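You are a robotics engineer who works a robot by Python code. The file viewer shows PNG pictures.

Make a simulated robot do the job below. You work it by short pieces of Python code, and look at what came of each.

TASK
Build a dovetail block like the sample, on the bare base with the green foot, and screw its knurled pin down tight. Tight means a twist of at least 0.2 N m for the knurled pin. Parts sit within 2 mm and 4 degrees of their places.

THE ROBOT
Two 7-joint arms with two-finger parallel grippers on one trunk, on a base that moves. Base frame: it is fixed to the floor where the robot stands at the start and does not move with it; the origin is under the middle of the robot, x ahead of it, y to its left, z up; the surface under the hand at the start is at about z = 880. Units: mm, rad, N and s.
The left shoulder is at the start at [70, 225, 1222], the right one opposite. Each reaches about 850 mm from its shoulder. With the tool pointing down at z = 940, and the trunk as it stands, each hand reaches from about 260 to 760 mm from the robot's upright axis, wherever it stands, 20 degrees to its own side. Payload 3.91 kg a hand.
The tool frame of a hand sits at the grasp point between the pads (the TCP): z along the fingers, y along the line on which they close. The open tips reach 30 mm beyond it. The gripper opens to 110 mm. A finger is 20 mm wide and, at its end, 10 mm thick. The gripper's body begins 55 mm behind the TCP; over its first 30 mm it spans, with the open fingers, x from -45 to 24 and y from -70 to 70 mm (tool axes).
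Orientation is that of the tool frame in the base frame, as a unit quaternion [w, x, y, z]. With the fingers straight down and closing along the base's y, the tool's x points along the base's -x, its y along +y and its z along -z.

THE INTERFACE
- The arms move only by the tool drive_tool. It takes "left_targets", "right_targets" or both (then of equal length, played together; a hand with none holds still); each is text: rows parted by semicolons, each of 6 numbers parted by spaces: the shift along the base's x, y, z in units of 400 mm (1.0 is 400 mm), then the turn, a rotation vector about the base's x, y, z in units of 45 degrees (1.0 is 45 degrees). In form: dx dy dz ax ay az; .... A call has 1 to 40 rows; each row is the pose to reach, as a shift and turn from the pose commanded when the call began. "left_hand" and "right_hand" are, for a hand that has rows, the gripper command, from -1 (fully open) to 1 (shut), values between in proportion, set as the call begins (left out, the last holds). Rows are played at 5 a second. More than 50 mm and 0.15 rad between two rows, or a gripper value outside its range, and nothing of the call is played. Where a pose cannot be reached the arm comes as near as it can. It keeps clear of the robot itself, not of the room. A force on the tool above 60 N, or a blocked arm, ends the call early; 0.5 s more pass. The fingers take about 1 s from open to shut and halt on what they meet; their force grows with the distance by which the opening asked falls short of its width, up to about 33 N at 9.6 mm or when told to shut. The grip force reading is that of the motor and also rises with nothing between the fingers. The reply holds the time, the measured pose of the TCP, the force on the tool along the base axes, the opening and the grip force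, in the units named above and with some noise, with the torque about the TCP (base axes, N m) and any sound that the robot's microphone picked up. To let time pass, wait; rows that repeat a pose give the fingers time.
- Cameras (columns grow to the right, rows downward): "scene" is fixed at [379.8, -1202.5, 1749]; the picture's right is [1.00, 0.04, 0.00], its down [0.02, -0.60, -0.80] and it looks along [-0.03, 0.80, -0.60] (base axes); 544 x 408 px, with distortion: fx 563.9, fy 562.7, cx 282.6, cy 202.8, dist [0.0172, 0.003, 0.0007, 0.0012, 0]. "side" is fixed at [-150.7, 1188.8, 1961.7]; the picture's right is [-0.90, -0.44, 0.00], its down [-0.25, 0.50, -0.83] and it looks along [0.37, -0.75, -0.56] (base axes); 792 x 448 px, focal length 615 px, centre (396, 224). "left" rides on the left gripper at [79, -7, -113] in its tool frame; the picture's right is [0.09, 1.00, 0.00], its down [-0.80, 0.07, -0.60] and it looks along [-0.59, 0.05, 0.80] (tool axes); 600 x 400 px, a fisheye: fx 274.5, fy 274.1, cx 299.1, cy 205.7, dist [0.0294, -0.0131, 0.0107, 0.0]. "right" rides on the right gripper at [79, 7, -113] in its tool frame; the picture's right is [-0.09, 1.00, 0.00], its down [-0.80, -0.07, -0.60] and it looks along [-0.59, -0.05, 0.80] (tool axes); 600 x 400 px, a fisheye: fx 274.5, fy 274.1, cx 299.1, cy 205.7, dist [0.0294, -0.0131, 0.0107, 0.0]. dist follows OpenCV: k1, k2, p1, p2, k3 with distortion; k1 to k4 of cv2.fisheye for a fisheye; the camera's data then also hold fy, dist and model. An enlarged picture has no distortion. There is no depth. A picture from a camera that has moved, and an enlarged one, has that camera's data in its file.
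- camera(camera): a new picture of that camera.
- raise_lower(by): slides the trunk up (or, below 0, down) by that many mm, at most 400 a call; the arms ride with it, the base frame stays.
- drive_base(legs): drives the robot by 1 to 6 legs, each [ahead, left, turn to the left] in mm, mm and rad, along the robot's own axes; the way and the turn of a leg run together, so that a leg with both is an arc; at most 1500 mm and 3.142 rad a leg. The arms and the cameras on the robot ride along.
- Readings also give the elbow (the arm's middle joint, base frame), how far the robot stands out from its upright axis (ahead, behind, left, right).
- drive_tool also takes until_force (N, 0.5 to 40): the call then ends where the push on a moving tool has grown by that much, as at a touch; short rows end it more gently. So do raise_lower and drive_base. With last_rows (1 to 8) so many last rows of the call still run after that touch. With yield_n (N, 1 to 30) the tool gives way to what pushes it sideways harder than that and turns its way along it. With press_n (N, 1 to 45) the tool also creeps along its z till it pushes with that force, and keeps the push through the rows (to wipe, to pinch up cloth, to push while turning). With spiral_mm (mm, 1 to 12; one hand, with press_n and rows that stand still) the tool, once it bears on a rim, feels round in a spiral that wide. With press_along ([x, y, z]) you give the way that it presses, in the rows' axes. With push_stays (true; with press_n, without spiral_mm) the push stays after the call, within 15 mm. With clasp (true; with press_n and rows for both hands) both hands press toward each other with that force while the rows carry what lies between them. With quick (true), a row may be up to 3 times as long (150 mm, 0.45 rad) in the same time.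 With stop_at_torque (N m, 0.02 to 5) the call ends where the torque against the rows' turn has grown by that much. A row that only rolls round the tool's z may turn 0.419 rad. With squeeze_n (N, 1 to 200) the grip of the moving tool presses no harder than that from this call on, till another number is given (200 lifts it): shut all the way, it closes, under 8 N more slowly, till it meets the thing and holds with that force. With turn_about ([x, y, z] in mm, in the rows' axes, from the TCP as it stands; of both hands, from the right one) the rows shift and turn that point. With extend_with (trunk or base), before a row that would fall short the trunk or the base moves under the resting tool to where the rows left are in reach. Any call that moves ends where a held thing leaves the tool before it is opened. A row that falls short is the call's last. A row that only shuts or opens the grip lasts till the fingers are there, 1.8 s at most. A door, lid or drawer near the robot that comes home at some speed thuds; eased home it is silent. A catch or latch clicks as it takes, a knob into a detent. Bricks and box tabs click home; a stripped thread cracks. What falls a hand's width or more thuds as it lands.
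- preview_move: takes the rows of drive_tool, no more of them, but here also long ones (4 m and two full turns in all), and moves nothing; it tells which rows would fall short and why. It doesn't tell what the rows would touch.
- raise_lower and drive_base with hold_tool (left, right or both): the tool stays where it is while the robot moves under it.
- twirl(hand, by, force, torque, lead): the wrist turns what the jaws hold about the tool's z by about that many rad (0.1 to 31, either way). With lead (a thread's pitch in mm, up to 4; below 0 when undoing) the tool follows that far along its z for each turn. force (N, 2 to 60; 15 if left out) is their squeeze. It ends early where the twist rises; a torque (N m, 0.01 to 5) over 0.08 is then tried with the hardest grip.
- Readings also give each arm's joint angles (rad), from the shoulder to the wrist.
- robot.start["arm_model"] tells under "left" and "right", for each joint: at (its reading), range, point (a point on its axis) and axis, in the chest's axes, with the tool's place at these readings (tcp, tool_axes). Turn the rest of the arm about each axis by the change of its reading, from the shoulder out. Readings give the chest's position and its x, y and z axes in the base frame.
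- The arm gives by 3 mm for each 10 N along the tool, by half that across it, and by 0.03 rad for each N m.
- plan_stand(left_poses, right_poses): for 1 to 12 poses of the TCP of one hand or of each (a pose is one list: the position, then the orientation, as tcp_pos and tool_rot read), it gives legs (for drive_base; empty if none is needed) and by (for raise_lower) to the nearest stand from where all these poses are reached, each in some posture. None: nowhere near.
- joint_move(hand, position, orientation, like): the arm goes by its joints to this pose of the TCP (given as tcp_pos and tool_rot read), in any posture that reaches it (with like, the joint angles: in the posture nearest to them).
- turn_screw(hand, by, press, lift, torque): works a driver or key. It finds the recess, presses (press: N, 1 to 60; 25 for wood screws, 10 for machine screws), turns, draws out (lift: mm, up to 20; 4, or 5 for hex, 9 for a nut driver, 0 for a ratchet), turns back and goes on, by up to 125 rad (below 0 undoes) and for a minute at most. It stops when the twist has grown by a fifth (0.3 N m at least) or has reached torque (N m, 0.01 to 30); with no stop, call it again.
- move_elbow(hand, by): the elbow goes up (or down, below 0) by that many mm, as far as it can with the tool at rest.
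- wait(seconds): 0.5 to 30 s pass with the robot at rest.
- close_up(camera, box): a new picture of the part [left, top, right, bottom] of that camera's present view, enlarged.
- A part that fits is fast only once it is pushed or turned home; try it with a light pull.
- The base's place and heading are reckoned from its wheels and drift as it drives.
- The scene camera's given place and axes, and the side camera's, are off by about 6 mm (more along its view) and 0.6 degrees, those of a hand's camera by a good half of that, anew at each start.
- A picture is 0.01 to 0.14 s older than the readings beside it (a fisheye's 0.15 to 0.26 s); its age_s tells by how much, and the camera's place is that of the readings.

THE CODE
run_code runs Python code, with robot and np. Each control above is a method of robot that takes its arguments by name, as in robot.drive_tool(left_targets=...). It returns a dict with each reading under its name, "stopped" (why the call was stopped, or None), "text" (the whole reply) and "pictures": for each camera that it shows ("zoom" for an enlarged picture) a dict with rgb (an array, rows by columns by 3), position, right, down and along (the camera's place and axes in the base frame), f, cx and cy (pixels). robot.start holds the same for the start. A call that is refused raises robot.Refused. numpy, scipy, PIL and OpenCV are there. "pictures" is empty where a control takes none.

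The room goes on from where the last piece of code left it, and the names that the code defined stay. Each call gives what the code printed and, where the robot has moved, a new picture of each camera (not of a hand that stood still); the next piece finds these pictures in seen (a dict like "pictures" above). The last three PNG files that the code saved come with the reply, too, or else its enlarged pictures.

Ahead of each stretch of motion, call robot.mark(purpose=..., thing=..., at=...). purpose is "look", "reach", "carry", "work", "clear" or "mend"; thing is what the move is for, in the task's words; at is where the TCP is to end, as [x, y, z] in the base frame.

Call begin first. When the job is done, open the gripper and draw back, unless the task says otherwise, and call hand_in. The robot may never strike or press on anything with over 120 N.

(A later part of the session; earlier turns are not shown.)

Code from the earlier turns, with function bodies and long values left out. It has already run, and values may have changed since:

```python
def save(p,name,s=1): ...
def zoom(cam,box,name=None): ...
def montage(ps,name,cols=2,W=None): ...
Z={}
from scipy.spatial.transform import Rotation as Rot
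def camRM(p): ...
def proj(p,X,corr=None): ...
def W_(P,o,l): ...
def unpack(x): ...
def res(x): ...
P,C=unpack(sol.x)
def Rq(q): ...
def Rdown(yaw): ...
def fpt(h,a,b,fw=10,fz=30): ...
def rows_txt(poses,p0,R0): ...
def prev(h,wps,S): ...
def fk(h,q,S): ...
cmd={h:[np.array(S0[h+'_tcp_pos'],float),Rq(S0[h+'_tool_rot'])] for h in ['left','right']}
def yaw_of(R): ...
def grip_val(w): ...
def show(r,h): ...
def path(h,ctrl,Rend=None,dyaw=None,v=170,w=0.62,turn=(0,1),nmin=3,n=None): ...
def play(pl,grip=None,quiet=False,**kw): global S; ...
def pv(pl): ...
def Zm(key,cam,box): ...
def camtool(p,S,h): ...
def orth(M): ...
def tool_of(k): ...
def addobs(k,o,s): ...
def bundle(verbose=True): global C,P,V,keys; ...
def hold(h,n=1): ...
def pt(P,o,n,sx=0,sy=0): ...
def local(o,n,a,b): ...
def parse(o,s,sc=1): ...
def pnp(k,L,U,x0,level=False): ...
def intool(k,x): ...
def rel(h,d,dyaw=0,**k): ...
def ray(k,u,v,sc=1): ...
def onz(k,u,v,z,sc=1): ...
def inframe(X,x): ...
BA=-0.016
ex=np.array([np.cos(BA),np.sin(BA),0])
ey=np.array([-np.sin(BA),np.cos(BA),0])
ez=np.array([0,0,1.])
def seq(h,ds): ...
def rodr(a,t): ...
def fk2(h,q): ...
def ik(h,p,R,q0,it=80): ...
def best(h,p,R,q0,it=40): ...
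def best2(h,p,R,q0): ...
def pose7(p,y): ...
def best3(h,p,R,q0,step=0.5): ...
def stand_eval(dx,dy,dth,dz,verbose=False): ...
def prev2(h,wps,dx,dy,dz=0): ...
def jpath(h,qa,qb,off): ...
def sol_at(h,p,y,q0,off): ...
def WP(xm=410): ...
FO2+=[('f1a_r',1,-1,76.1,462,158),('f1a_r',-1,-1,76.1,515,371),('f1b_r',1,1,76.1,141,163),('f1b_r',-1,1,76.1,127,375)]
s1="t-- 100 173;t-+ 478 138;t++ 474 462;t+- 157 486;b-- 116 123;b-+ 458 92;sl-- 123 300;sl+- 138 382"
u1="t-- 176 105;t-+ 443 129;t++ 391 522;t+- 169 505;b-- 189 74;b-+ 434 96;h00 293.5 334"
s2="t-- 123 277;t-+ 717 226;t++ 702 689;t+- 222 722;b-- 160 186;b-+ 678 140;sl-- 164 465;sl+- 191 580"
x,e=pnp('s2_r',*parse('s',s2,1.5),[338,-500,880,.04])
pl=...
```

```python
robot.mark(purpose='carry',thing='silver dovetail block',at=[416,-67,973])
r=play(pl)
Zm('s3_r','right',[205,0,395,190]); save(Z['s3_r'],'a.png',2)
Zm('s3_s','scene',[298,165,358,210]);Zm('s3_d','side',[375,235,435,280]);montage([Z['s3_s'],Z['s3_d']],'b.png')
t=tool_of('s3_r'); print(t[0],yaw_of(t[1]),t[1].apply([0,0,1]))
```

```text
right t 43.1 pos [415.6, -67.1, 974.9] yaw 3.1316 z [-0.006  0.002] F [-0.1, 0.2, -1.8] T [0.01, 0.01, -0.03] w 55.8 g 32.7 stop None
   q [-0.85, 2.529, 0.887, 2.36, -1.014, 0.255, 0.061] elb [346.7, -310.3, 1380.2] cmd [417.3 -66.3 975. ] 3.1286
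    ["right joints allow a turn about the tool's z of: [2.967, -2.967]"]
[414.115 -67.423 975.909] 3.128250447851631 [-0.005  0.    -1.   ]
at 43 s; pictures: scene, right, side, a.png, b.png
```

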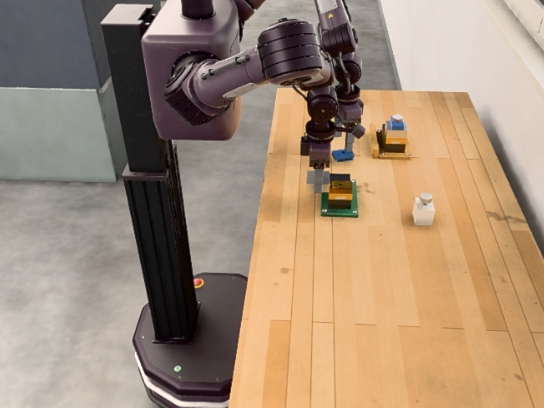

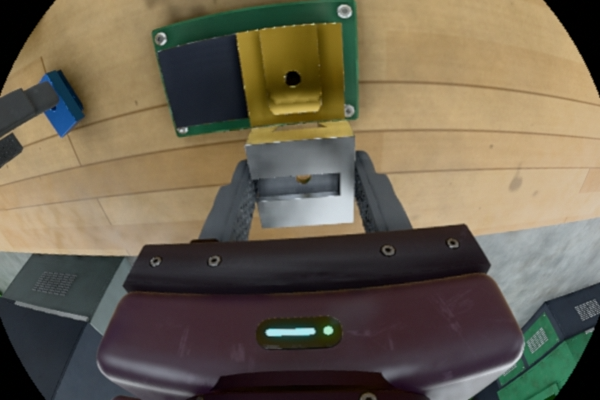

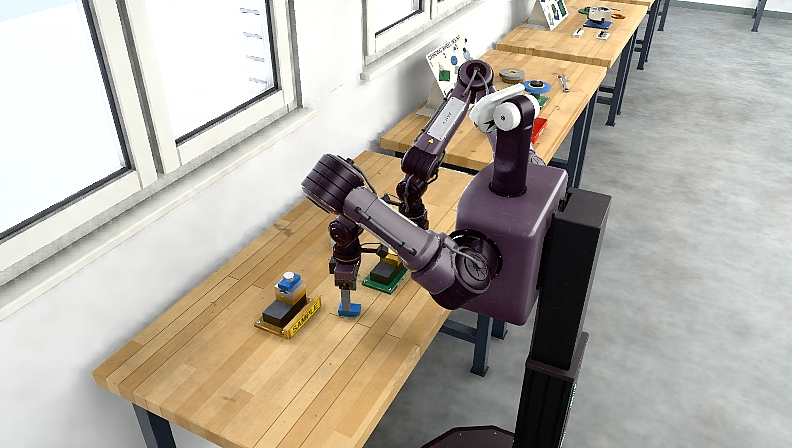

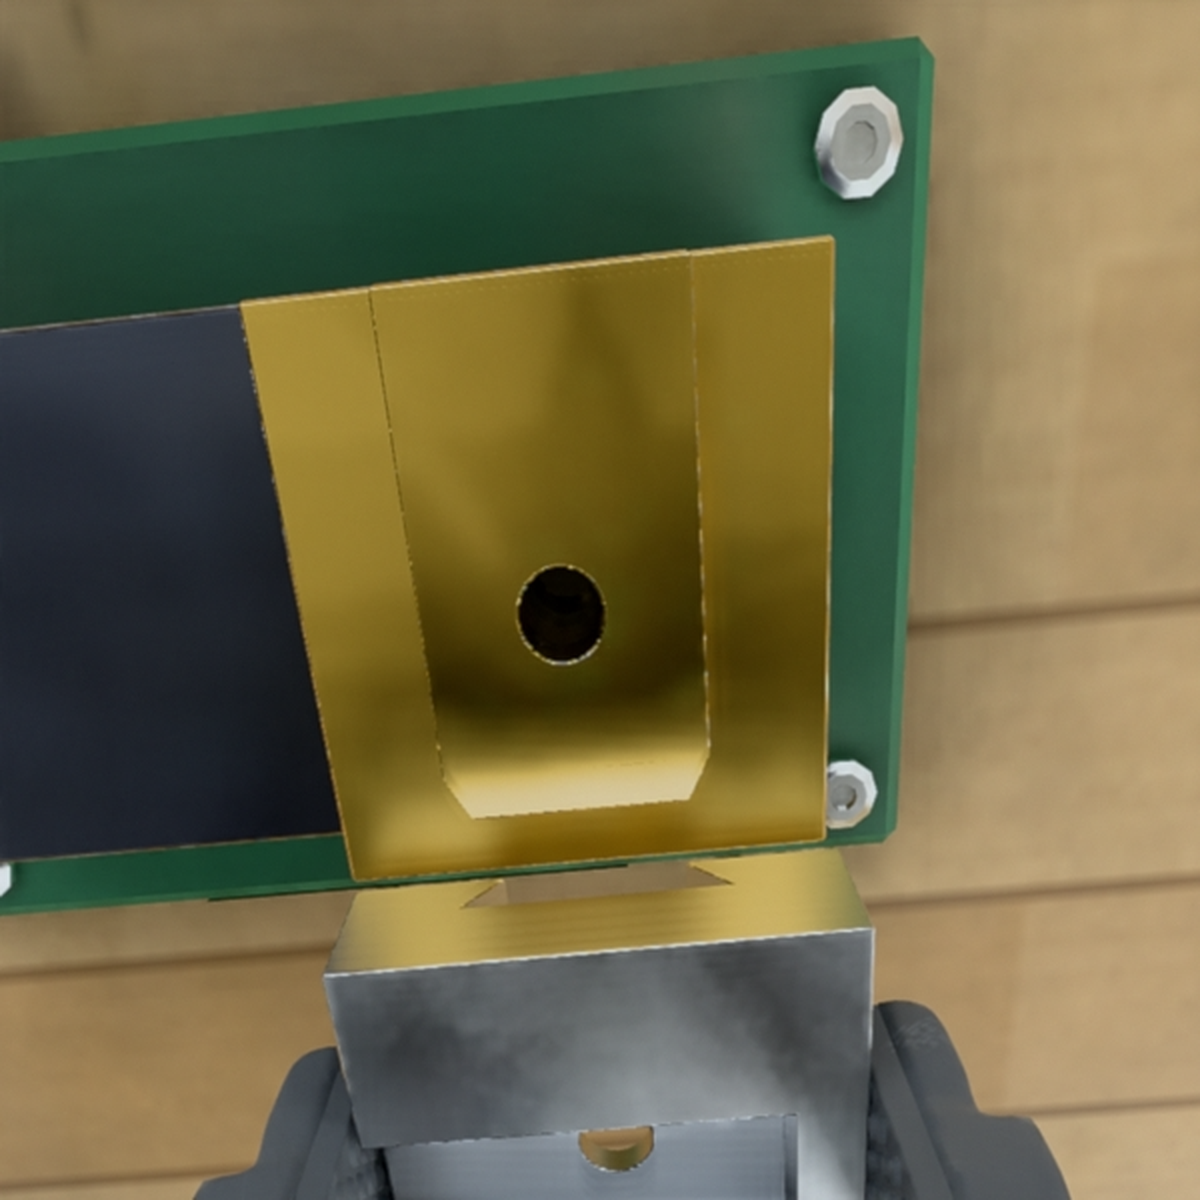

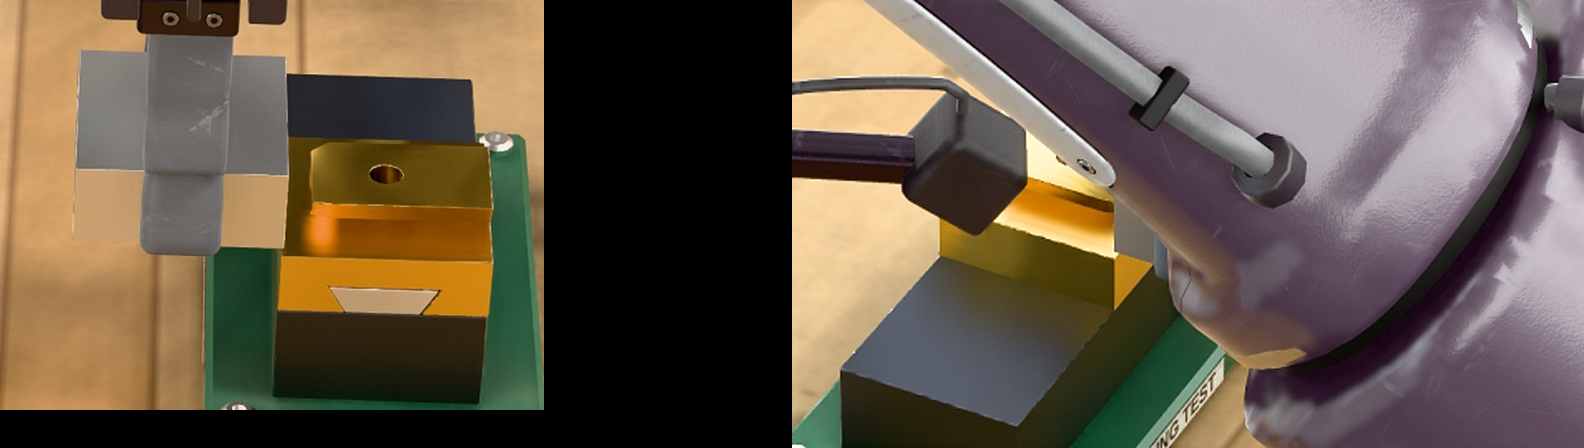

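```python
gs="t-- 834 236;t+- 240 302;t++ 353 881;t-+ 826 839;tt-- 690 250;tt+- 369 287;h00 561 614.5"
for lv in (False,True):
    xg,e=pnp('s3_r',*parse('g',gs,2),[469,-68,921,1.55],lv); print(xg,e)
xs,e=pnp('s3_r',*parse('s',"t-- 324 976;t-+ 876 928;b-- 357 891;b-+ 837 848;sl-- 363 1148",2),[415,-68,942,3.12]); print(xs,e,intool('s3_r',xs))
def fromtool(k0,x,k1):
    t0,R0=tool_of(k0); t1,R1=tool_of(k1); R=R1*R0.inv(); Ro=R*Rot.from_rotvec([x[4],x[5],0] if len(x)>4 else [0,0,0])*Rot.from_euler('z',x[3]); y=yaw_of(Ro)
    return np.r_[t1+R.apply(x[:3]-t0),y,(Ro*Rot.from_euler('z',-y)).as_rotvec()[:2]]
x2,e=pnp('s2_r',*parse('s',s2,1.5),[338,-500,880,.04]); xs2=fromtool('s2_r',x2,'s3_r'); print(xs2)
A=np.r_[xg[:3]+[0,0,P['hg']],xg[3]-np.pi/2]
print(inframe(xs[:3],A),inframe(xs2[:3],A),xs[3]-A[3]-np.pi,xs2[3]-A[3]-np.pi)
# scene view: silver's near-bottom corner against gold's near-top corner
def ony(k,u,v,y): o,d=ray(k,u,v); return o+d*(y-o[1])/d[1]
print(ony('s3_s',284,247,-96.8),ony('s3_s',74,240,-96),ony('s3_s',280,255,-95.8),ony('s3_s',493,261,-96.7))
```

```text
[468.758 -67.312 920.653   1.555  -0.003   0.001] 0.32447513721118504
[468.776 -67.259 920.655   1.555] 0.3343765500676906
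[413.652 -67.274 942.267   3.124   0.012   0.003] 0.18674264414369418 [  0.465  -0.143 -33.642  -0.004   0.012   0.003]
[413.68  -67.408 942.489   3.128   0.003   0.005]
[-55.117  -0.895   3.874] [-55.087  -1.028   4.096] -0.0016261150729022233 0.0020980179996268333
[441.047 -96.8   944.574] [385.724 -96.    944.882] [440.167 -95.8   941.215] [496.159 -96.7   941.332]
at 43 s; pictures: none, as the robot has not moved
```

```python
p0,R0=cmd['right']
r=play({'right':path('right',[p0+4.2*ex+0.95*ey-1.5*ez,p0+4.4*ex+0.95*ey-4.5*ez],Rot.from_rotvec([-0.002,-0.003,0])*R0,n=3)})
Zm('s4_r','right',[205,0,395,190]); save(Z['s4_r'],'a.png',2)
Zm('s4_s','scene',[305,172,350,206]);save(Z['s4_s'],'b.png',1.5)
```

```text
right t 43.9 pos [420.2, -65.7, 972.5] yaw 3.1316 z [ 0.006 -0.002] F [1.8, -0.6, 2.2] T [-0.07, -0.17, 0.03] w 55.8 g 32.9 stop None
   q [-0.911, 2.51, 0.941, 2.344, -1.07, 0.225, 0.045] elb [354.1, -316.4, 1367.3] cmd [421.71 -65.42 970.5 ] 3.1286
    ["right joints allow a turn about the tool's z of: [2.967, -2.967]"]
at 44 s; pictures: scene, right, side, a.png, b.png
```

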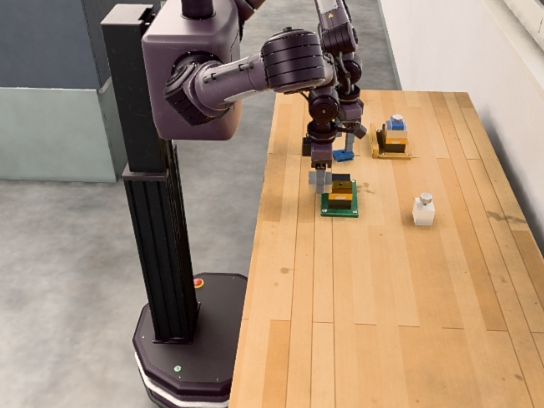

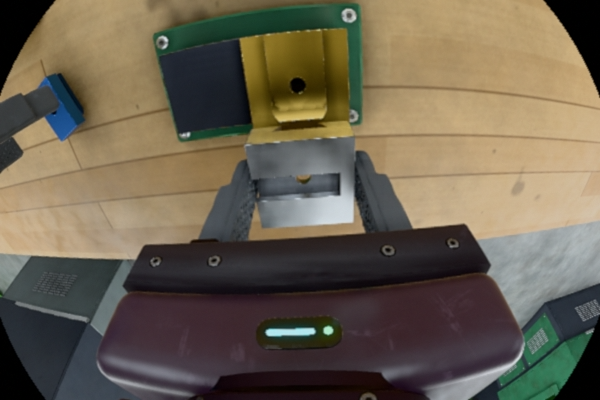

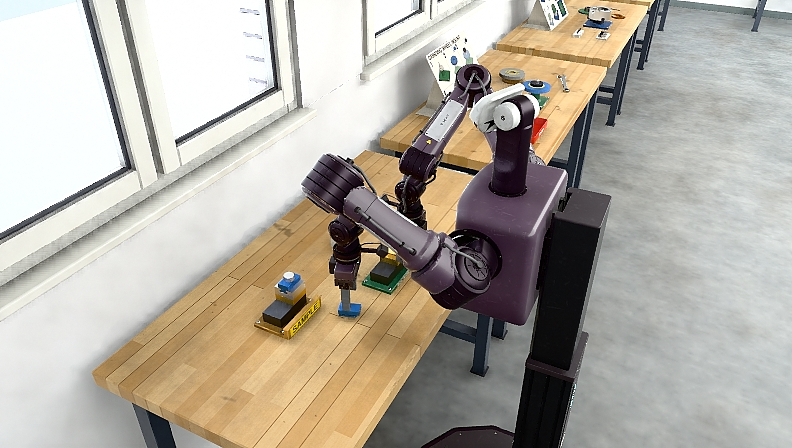

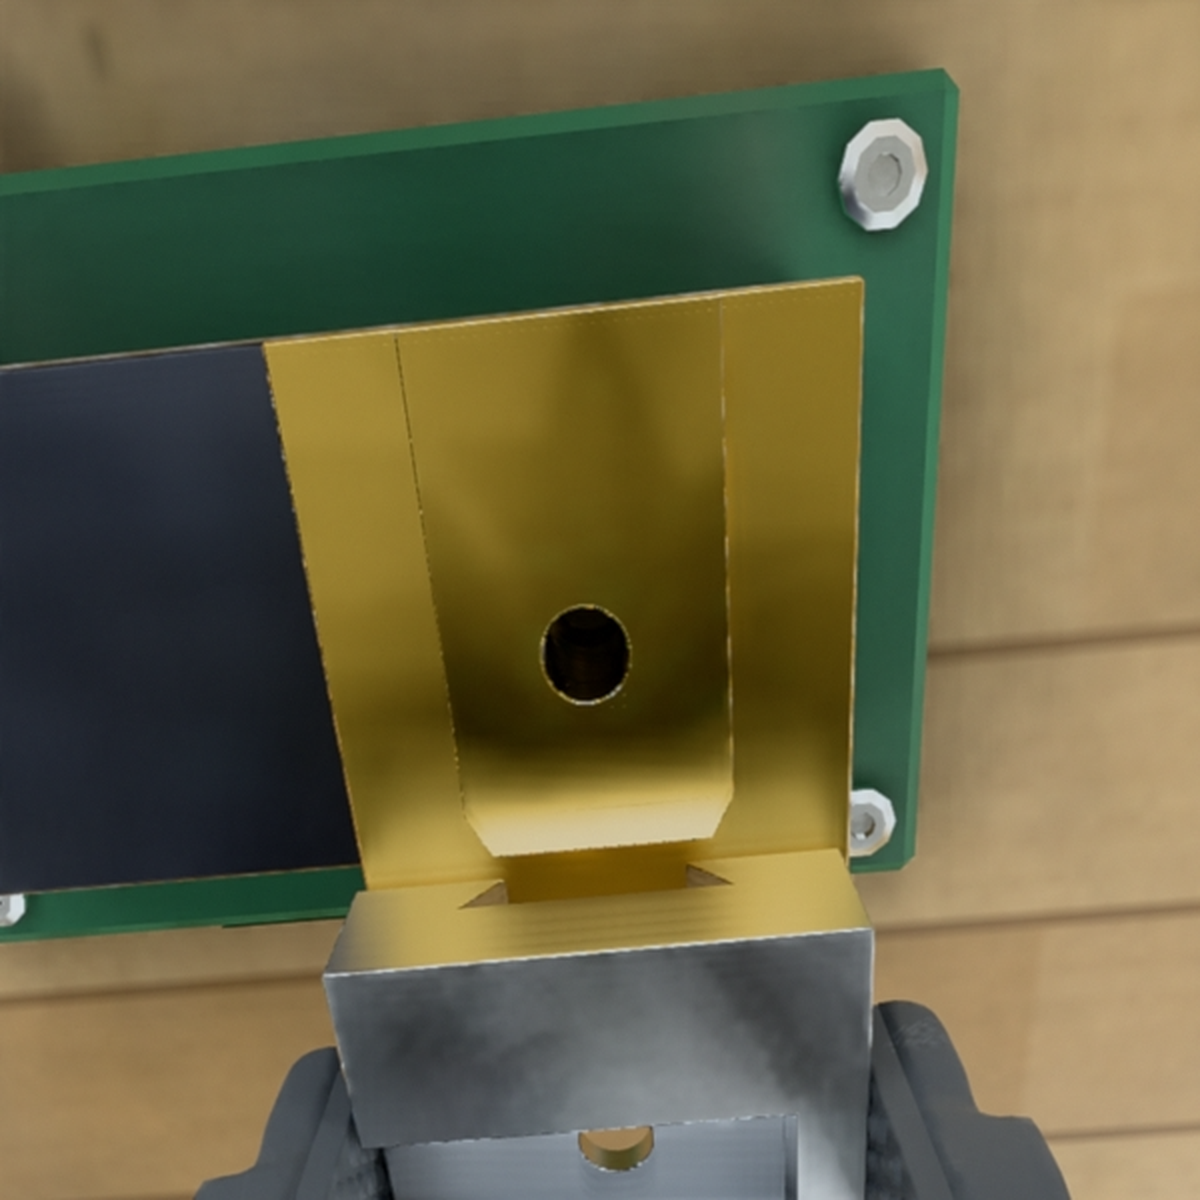

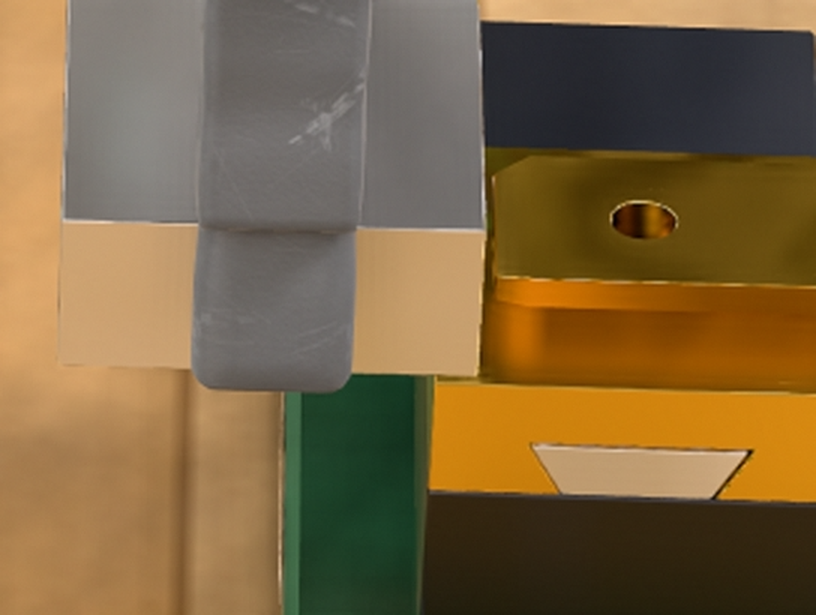

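```python
robot.mark(purpose='work',thing='slide the silver block onto the gold dovetail',at=[469,-67.5,972.5])
p0,R0=cmd['right']; R1=Rot.from_rotvec([0.001,0.003,0])*R0
ds=[0.8*ex-0.6*ey+0.1*ez,2.5*ex-0.9*ey+0.3*ez]+[s*ex-0.9*ey+0.3*ez for s in [5,8,12,17,22,27,32,37,41,43.5]]
r=play({'right':[(p0+d,R1) for d in ds]},until_force=12)
if r['stopped'] is None:
    r=play({'right':seq('right',[s*ex for s in [2,4,5.5,7,8,9,9.8]])},until_force=26)
Zm('s5_r','right',[205,50,395,240]); save(Z['s5_r'],'a.png',1.5)
Zm('s5_s','scene',[318,168,368,206]);save(Z['s5_s'],'b.png',1.5)
```

```text
right t 46.6 pos [463.2, -67.8, 972.9] yaw 3.1256 z [-0.    -0.002] F [-2.5, -1.7, 3.4] T [-0.03, -0.06, -0.08] w 55.8 g 32.8 stop None
   q [-0.925, 2.55, 0.904, 2.189, -1.054, 0.274, -0.065] elb [360.7, -307.4, 1369.5] cmd [465.19 -67.02 970.8 ] 3.1286
    ["right joints allow a turn about the tool's z of: [3.142, -2.793]"]
right t 48.2 pos [470.8, -66.6, 973.1] yaw 3.1296 z [-0.002 -0.002] F [-5.7, 0.2, 2.2] T [-0.03, 0.04, -0.06] w 55.8 g 32.7 stop None
   q [-0.929, 2.559, 0.897, 2.157, -1.051, 0.286, -0.087] elb [367.9, -306.2, 1366.1] cmd [474.99 -67.17 970.8 ] 3.1286
    ["right joints allow a turn about the tool's z of: [3.142, -2.793]"]
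at 48 s; pictures: scene, right, side, a.png, b.png
```

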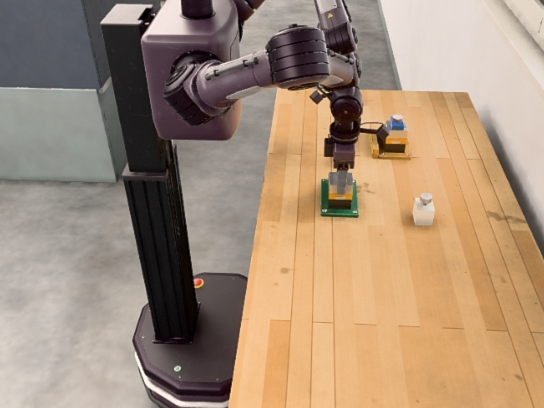

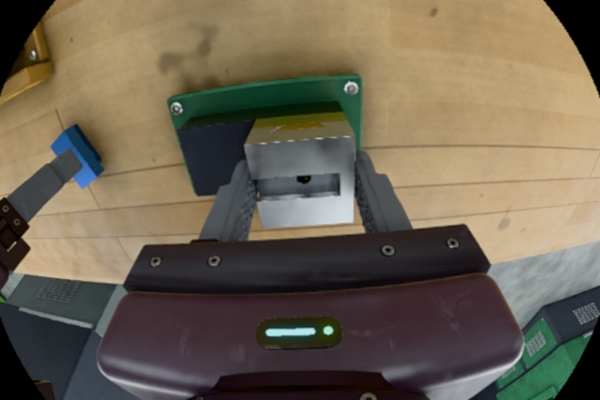

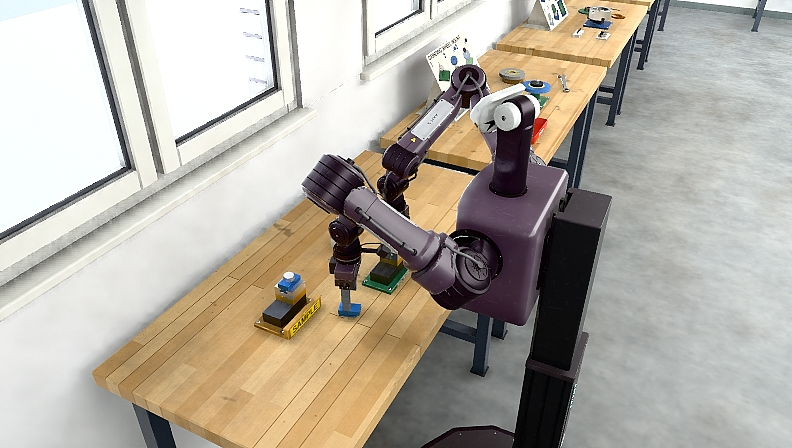

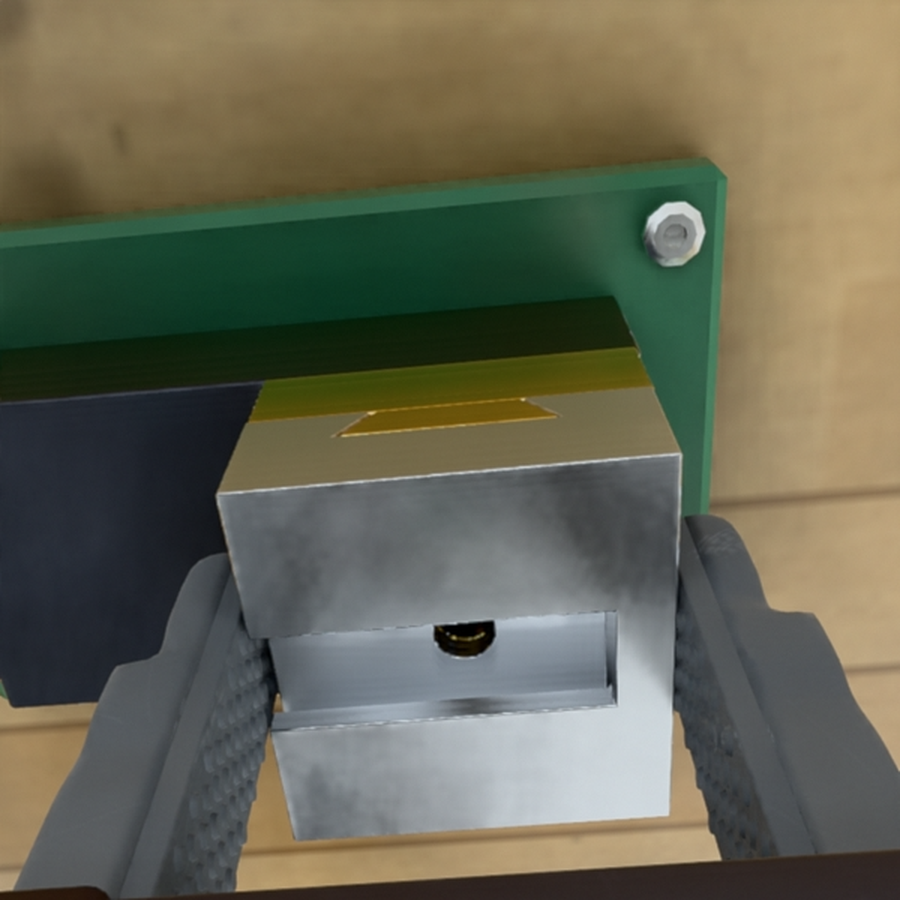

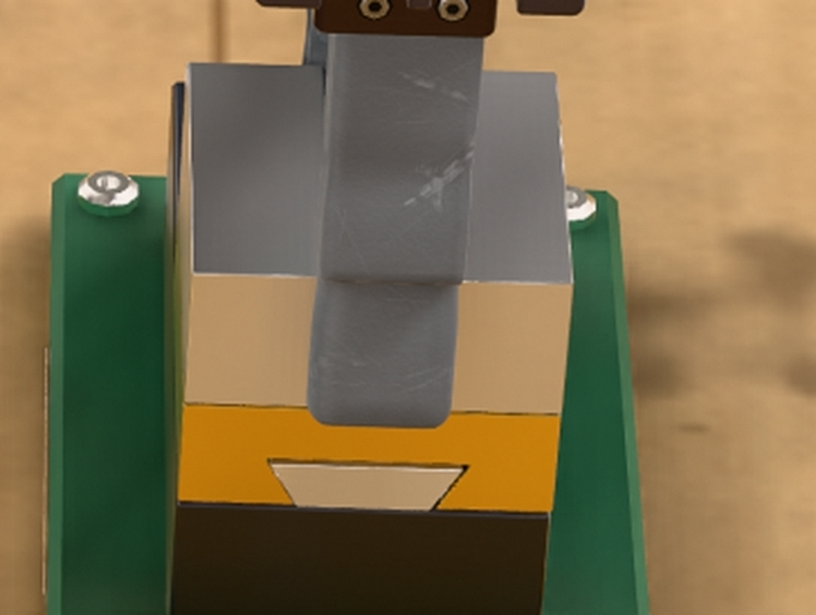

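```python
robot.mark(purpose='clear',thing='silver dovetail block',at=[540,-310,1040])
r=play({'right':seq('right',[-1.2*ex+.5*ez,-2*ex+1*ez,-2.5*ex+1.5*ez])},{'right':grip_val(72)})
if r['right_width']>66:
    pr=path('right',[[472,-68,1045],[540,-310,1040]],v=160); n=len(pr)
    d=Rot.from_euler('z',0.327).apply([1.1,-1.05,0]); c=cmd['left'][0]
    plf=path('left',[c+d-[0,0,15],c+d-[0,0,38.6]],n=n)
    pv({'right':pr,'left':plf})
    robot.mark(purpose='reach',thing='blue T-slide block',at=[486,150.5,922.5])
    r=play({'right':pr,'left':plf},{'left':grip_val(52)})
    Zm('u3_l','left',[230,100,360,230]); save(Z['u3_l'],'a.png',1.5)
    Zm('u3_s','scene',[318,132,368,170]);Zm('u3_d','side',[325,292,375,324]);Zm('a3_s','scene',[318,168,368,206]);montage([Z['u3_s'],Z['u3_d'],Z['a3_s']],'b.png')
```

```text
right t 49.9 pos [470.5, -68.2, 973.6] yaw 3.1296 z [-0.002  0.   ] F [-0.8, -0.6, 0.1] T [-0.02, 0.0, 0.02] w 71.9 g 0.0 stop None
   q [-0.925, 2.557, 0.897, 2.164, -1.051, 0.284, -0.084] elb [361.2, -305.0, 1365.6] cmd [472.49 -67.13 972.3 ] 3.1286
    ["right joints allow a turn about the tool's z of: [3.142, -2.793]"]
every row is in reach
right t 53.3 pos [537.7, -311.2, 1040.6] yaw 3.1296 z [-0.002  0.   ] F [0.2, 0.0, 0.7] T [-0.02, 0.01, 0.02] w 71.9 g 0.0 stop None
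   q [-0.518, 2.229, 0.403, 1.805, -1.216, 0.492, -0.93] elb [256.0, -384.8, 1377.0] cmd [ 540. -310. 1040.] 3.1286
    ["left joints allow a turn about the tool's z of: [0.349, -5.934]", "right joints allow a turn about the tool's z of: [4.014, -2.269]"]
left t 53.3 pos [488.0, 149.8, 923.9] yaw 0.3273 z [-0.     0.002] F [-0.2, -0.9, -0.5] T [0.01, 0.01, 0.0] w 52.0 g 0.0 stop None
   q [2.192, 0.223, -2.403, 2.011, -0.738, 0.295, -2.733] elb [395.5, 353.5, 1385.4] cmd [487.88 150.26 921.5 ] 0.3273
    ["left joints allow a turn about the tool's z of: [0.349, -5.934]", "right joints allow a turn about the tool's z of: [4.014, -2.269]"]
at 53 s; pictures: scene, right, left, side, a.png, b.png
```

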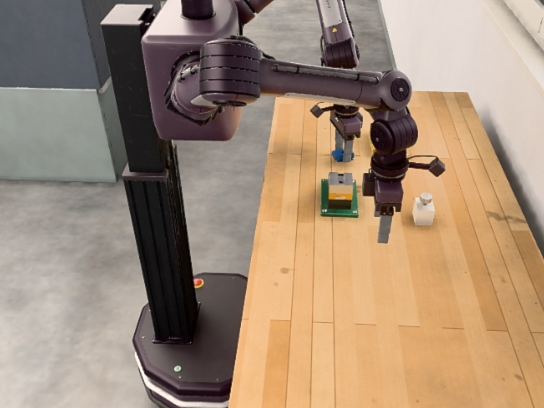

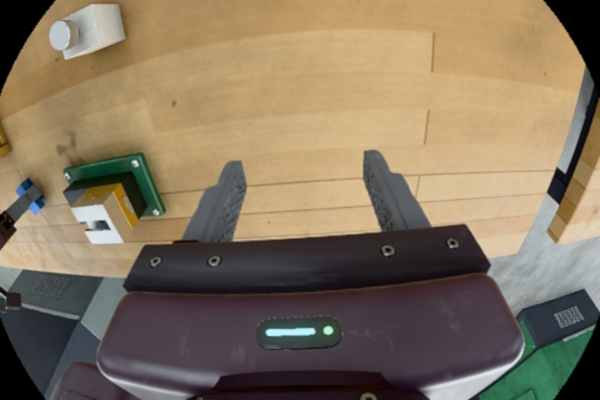

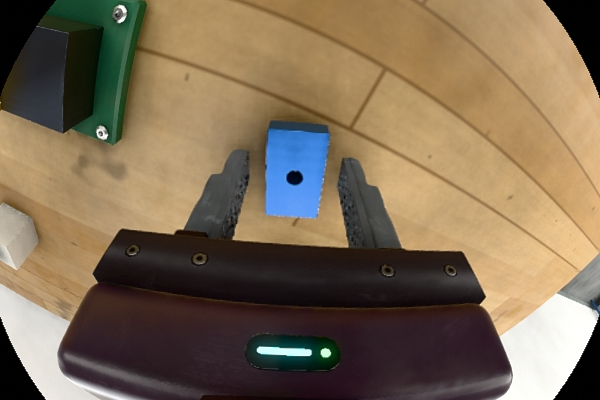

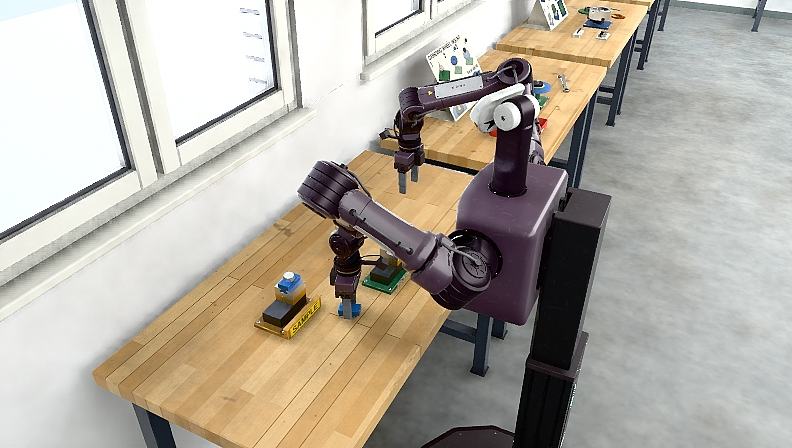

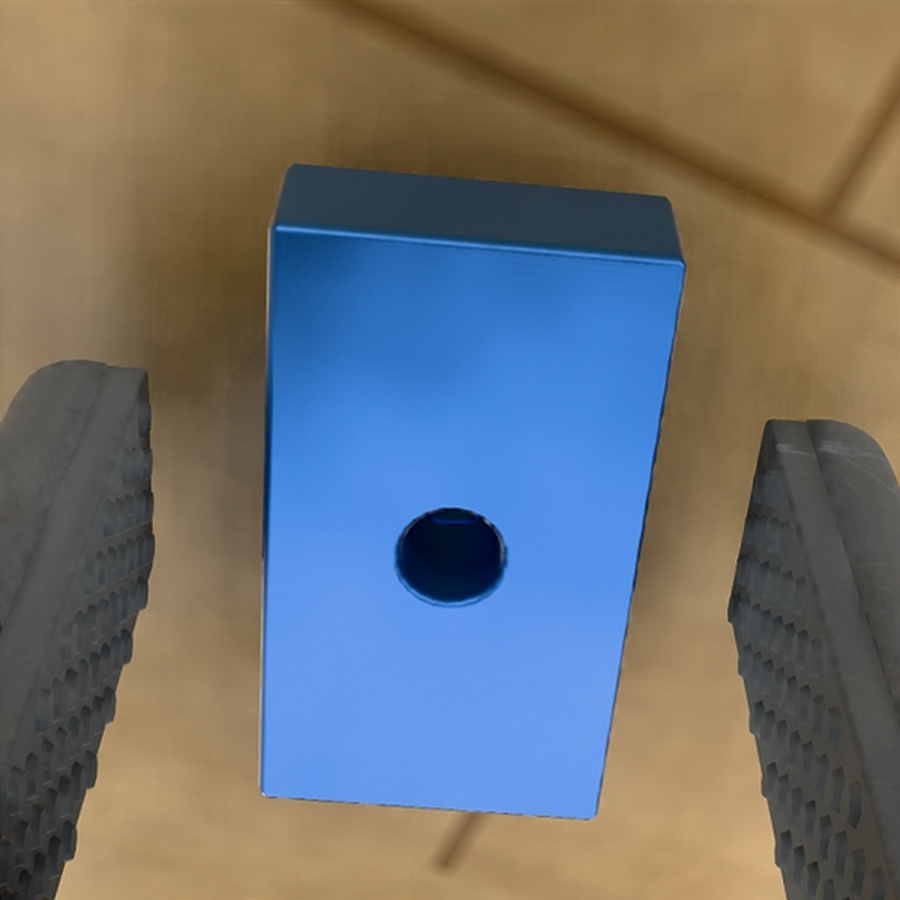

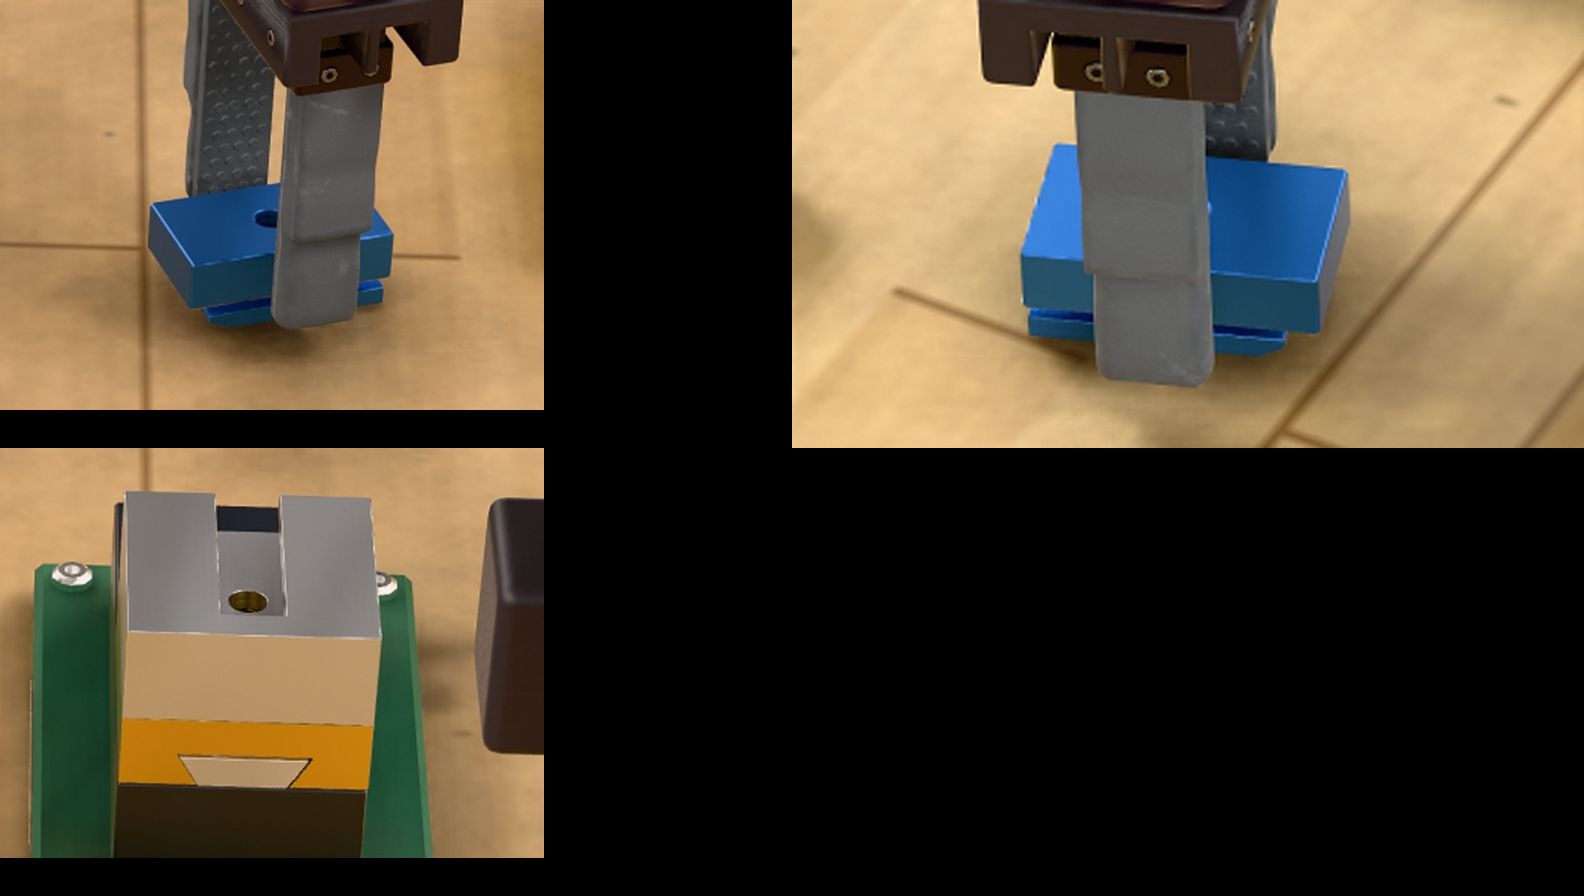

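```python
x,e=pnp('u3_l',*parse('u',"t-- 271 224;t-+ 688 263;t++ 597 821;t+- 261 797;b-- 289 162;b-+ 667 196;h00 451 556",1.5),[487,150,880,.33],True); it=intool('u3_l',x); print(x,round(e,2),it)
if -43.6<it[2]<-40.8:
    r=play({'left':hold('left')},{'left':1})
    Zm('u4_l','left',[230,100,360,230]); save(Z['u4_l'],'a.png',1.5)
    Zm('u4_s','scene',[323,140,363,170]);Zm('u4_d','side',[328,296,372,324]);montage([Z['u4_s'],Z['u4_d']],'b.png')
```

```text
[486.205 149.815 880.554   0.327] 1.42 [  0.139   0.244 -42.209  -0.002]
left t 54.4 pos [488.0, 149.7, 923.8] yaw 0.3273 z [-0.     0.002] F [0.0, -0.2, 2.2] T [0.05, -0.04, 0.01] w 31.2 g 32.9 stop None
   q [2.192, 0.222, -2.402, 2.007, -0.74, 0.298, -2.733] elb [396.7, 347.3, 1383.2] cmd [487.88 150.26 921.5 ] 0.3273
    ["left joints allow a turn about the tool's z of: [0.349, -5.934]"]
at 54 s; pictures: scene, left, side, a.png, b.png
```

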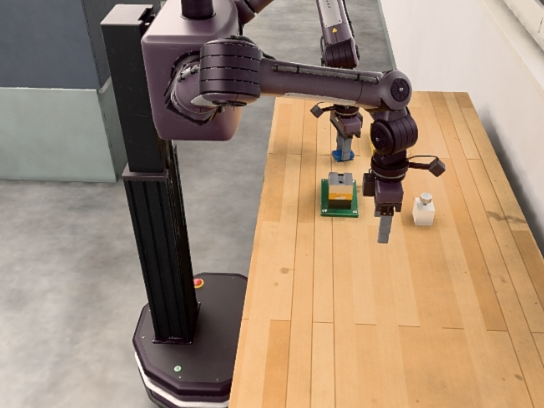

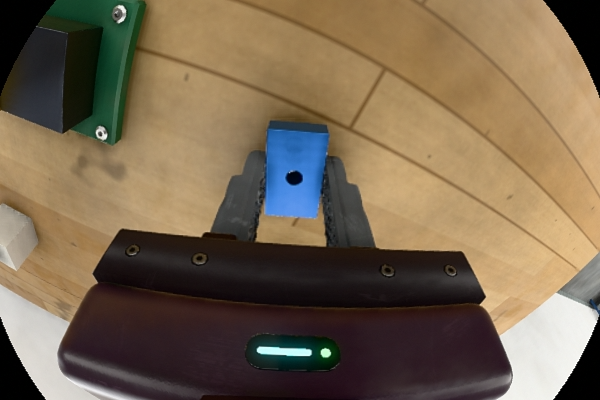

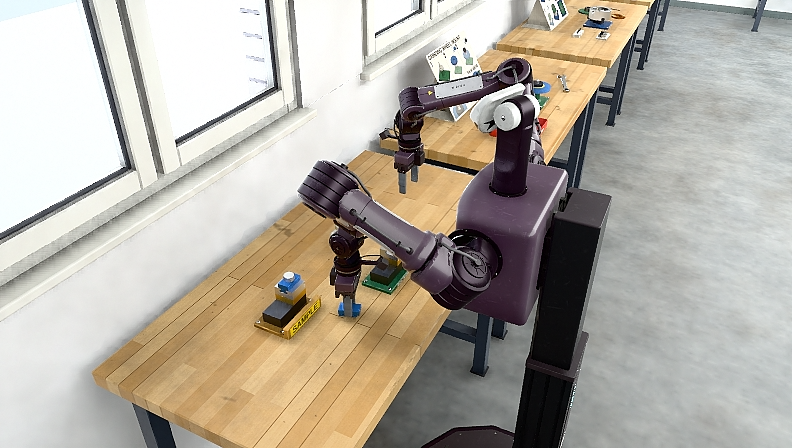

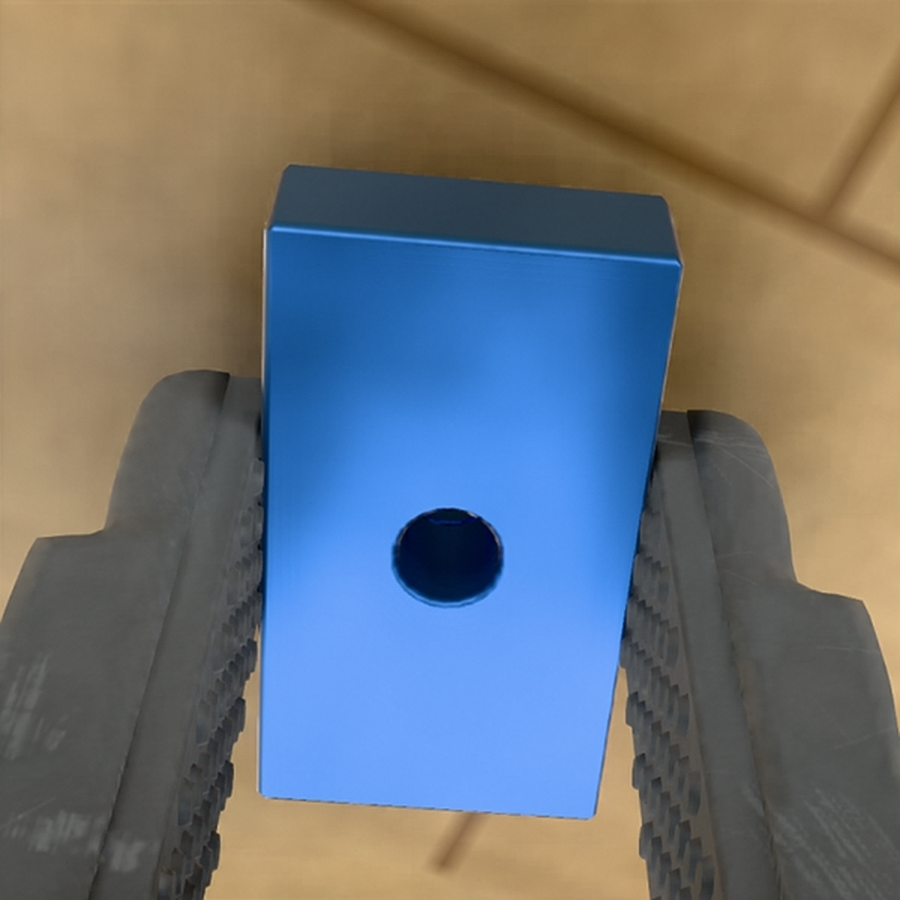

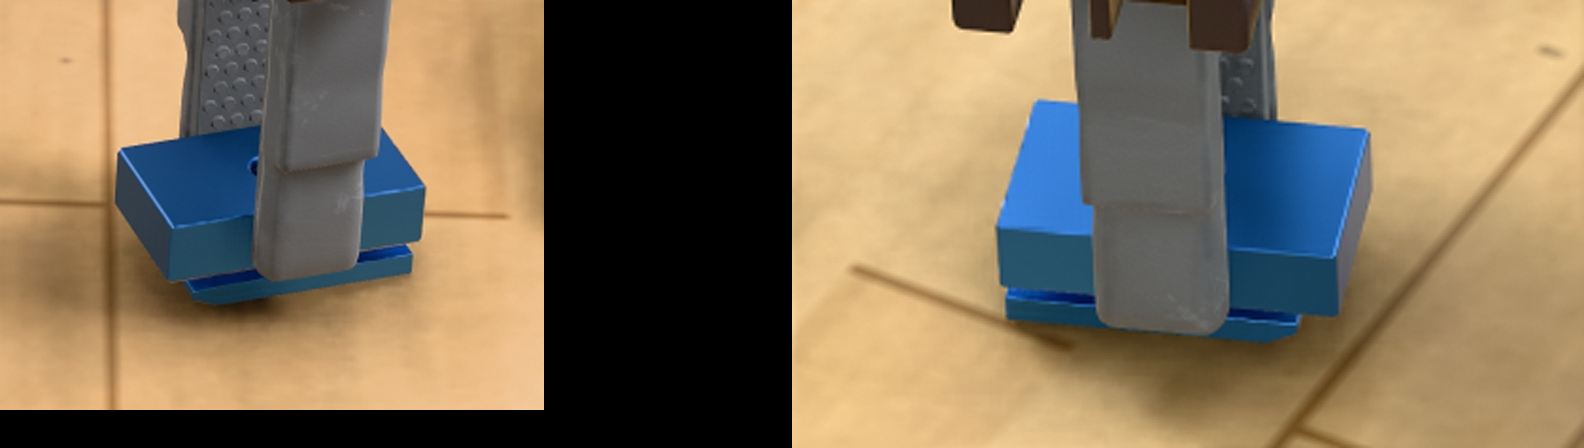

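```python
pl={'left':path('left',[[487,147,960],[474,80,996],[471.3,-12.5,1000],[471.3,-12.5,998]],Rdown(np.pi/2+BA),turn=(0.08,0.8),w=0.5,v=90)}
print(len(pl['left']),[(p.round(0).tolist(),round(float(yaw_of(R)),2)) for p,R in pl['left']]); pv(pl)
robot.mark(purpose='carry',thing='blue T-slide block',at=[470,-15,996])
r=play(pl)
Zm('u5_l','left',[205,0,395,190]); save(Z['u5_l'],'a.png',2)
Zm('u5_s','scene',[316,152,366,190]);Zm('u5_d','side',[360,225,410,260]);Zm('u5_r','right',[30,180,130,280]);montage([Z['u5_s'],Z['u5_d'],Z['u5_r']],'b.png')
```

```text
18 [([488.0, 150.0, 927.0], 0.33), ([487.0, 147.0, 939.0], 0.33), ([486.0, 140.0, 953.0], 0.43), ([484.0, 133.0, 963.0], 0.52), ([483.0, 125.0, 970.0], 0.62), ([481.0, 117.0, 976.0], 0.72), ([480.0, 109.0, 980.0], 0.81), ([478.0, 101.0, 984.0], 0.91), ([477.0, 92.0, 987.0], 1.01), ([476.0, 83.0, 990.0], 1.1), ([475.0, 74.0, 993.0], 1.2), ([474.0, 64.0, 995.0], 1.3), ([473.0, 53.0, 996.0], 1.4), ([473.0, 39.0, 998.0], 1.49), ([472.0, 22.0, 998.0], 1.55), ([472.0, 5.0, 999.0], 1.55), ([471.0, -7.0, 999.0], 1.55), ([471.0, -12.0, 998.0], 1.55)]
every row is in reach
left t 58.3 pos [470.7, -12.9, 998.4] yaw 1.5538 z [0. 0.] F [-0.4, 0.4, -0.6] T [0.0, -0.03, 0.0] w 31.2 g 33.0 stop None
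   q [2.126, -0.073, -1.972, 1.705, -1.056, 0.485, -1.367] elb [402.4, 254.9, 1369.6] cmd [471.3 -12.5 998. ] 1.5548
    ["left joints allow a turn about the tool's z of: [1.745, -4.538]"]
at 58 s; pictures: scene, left, side, a.png, b.png
```

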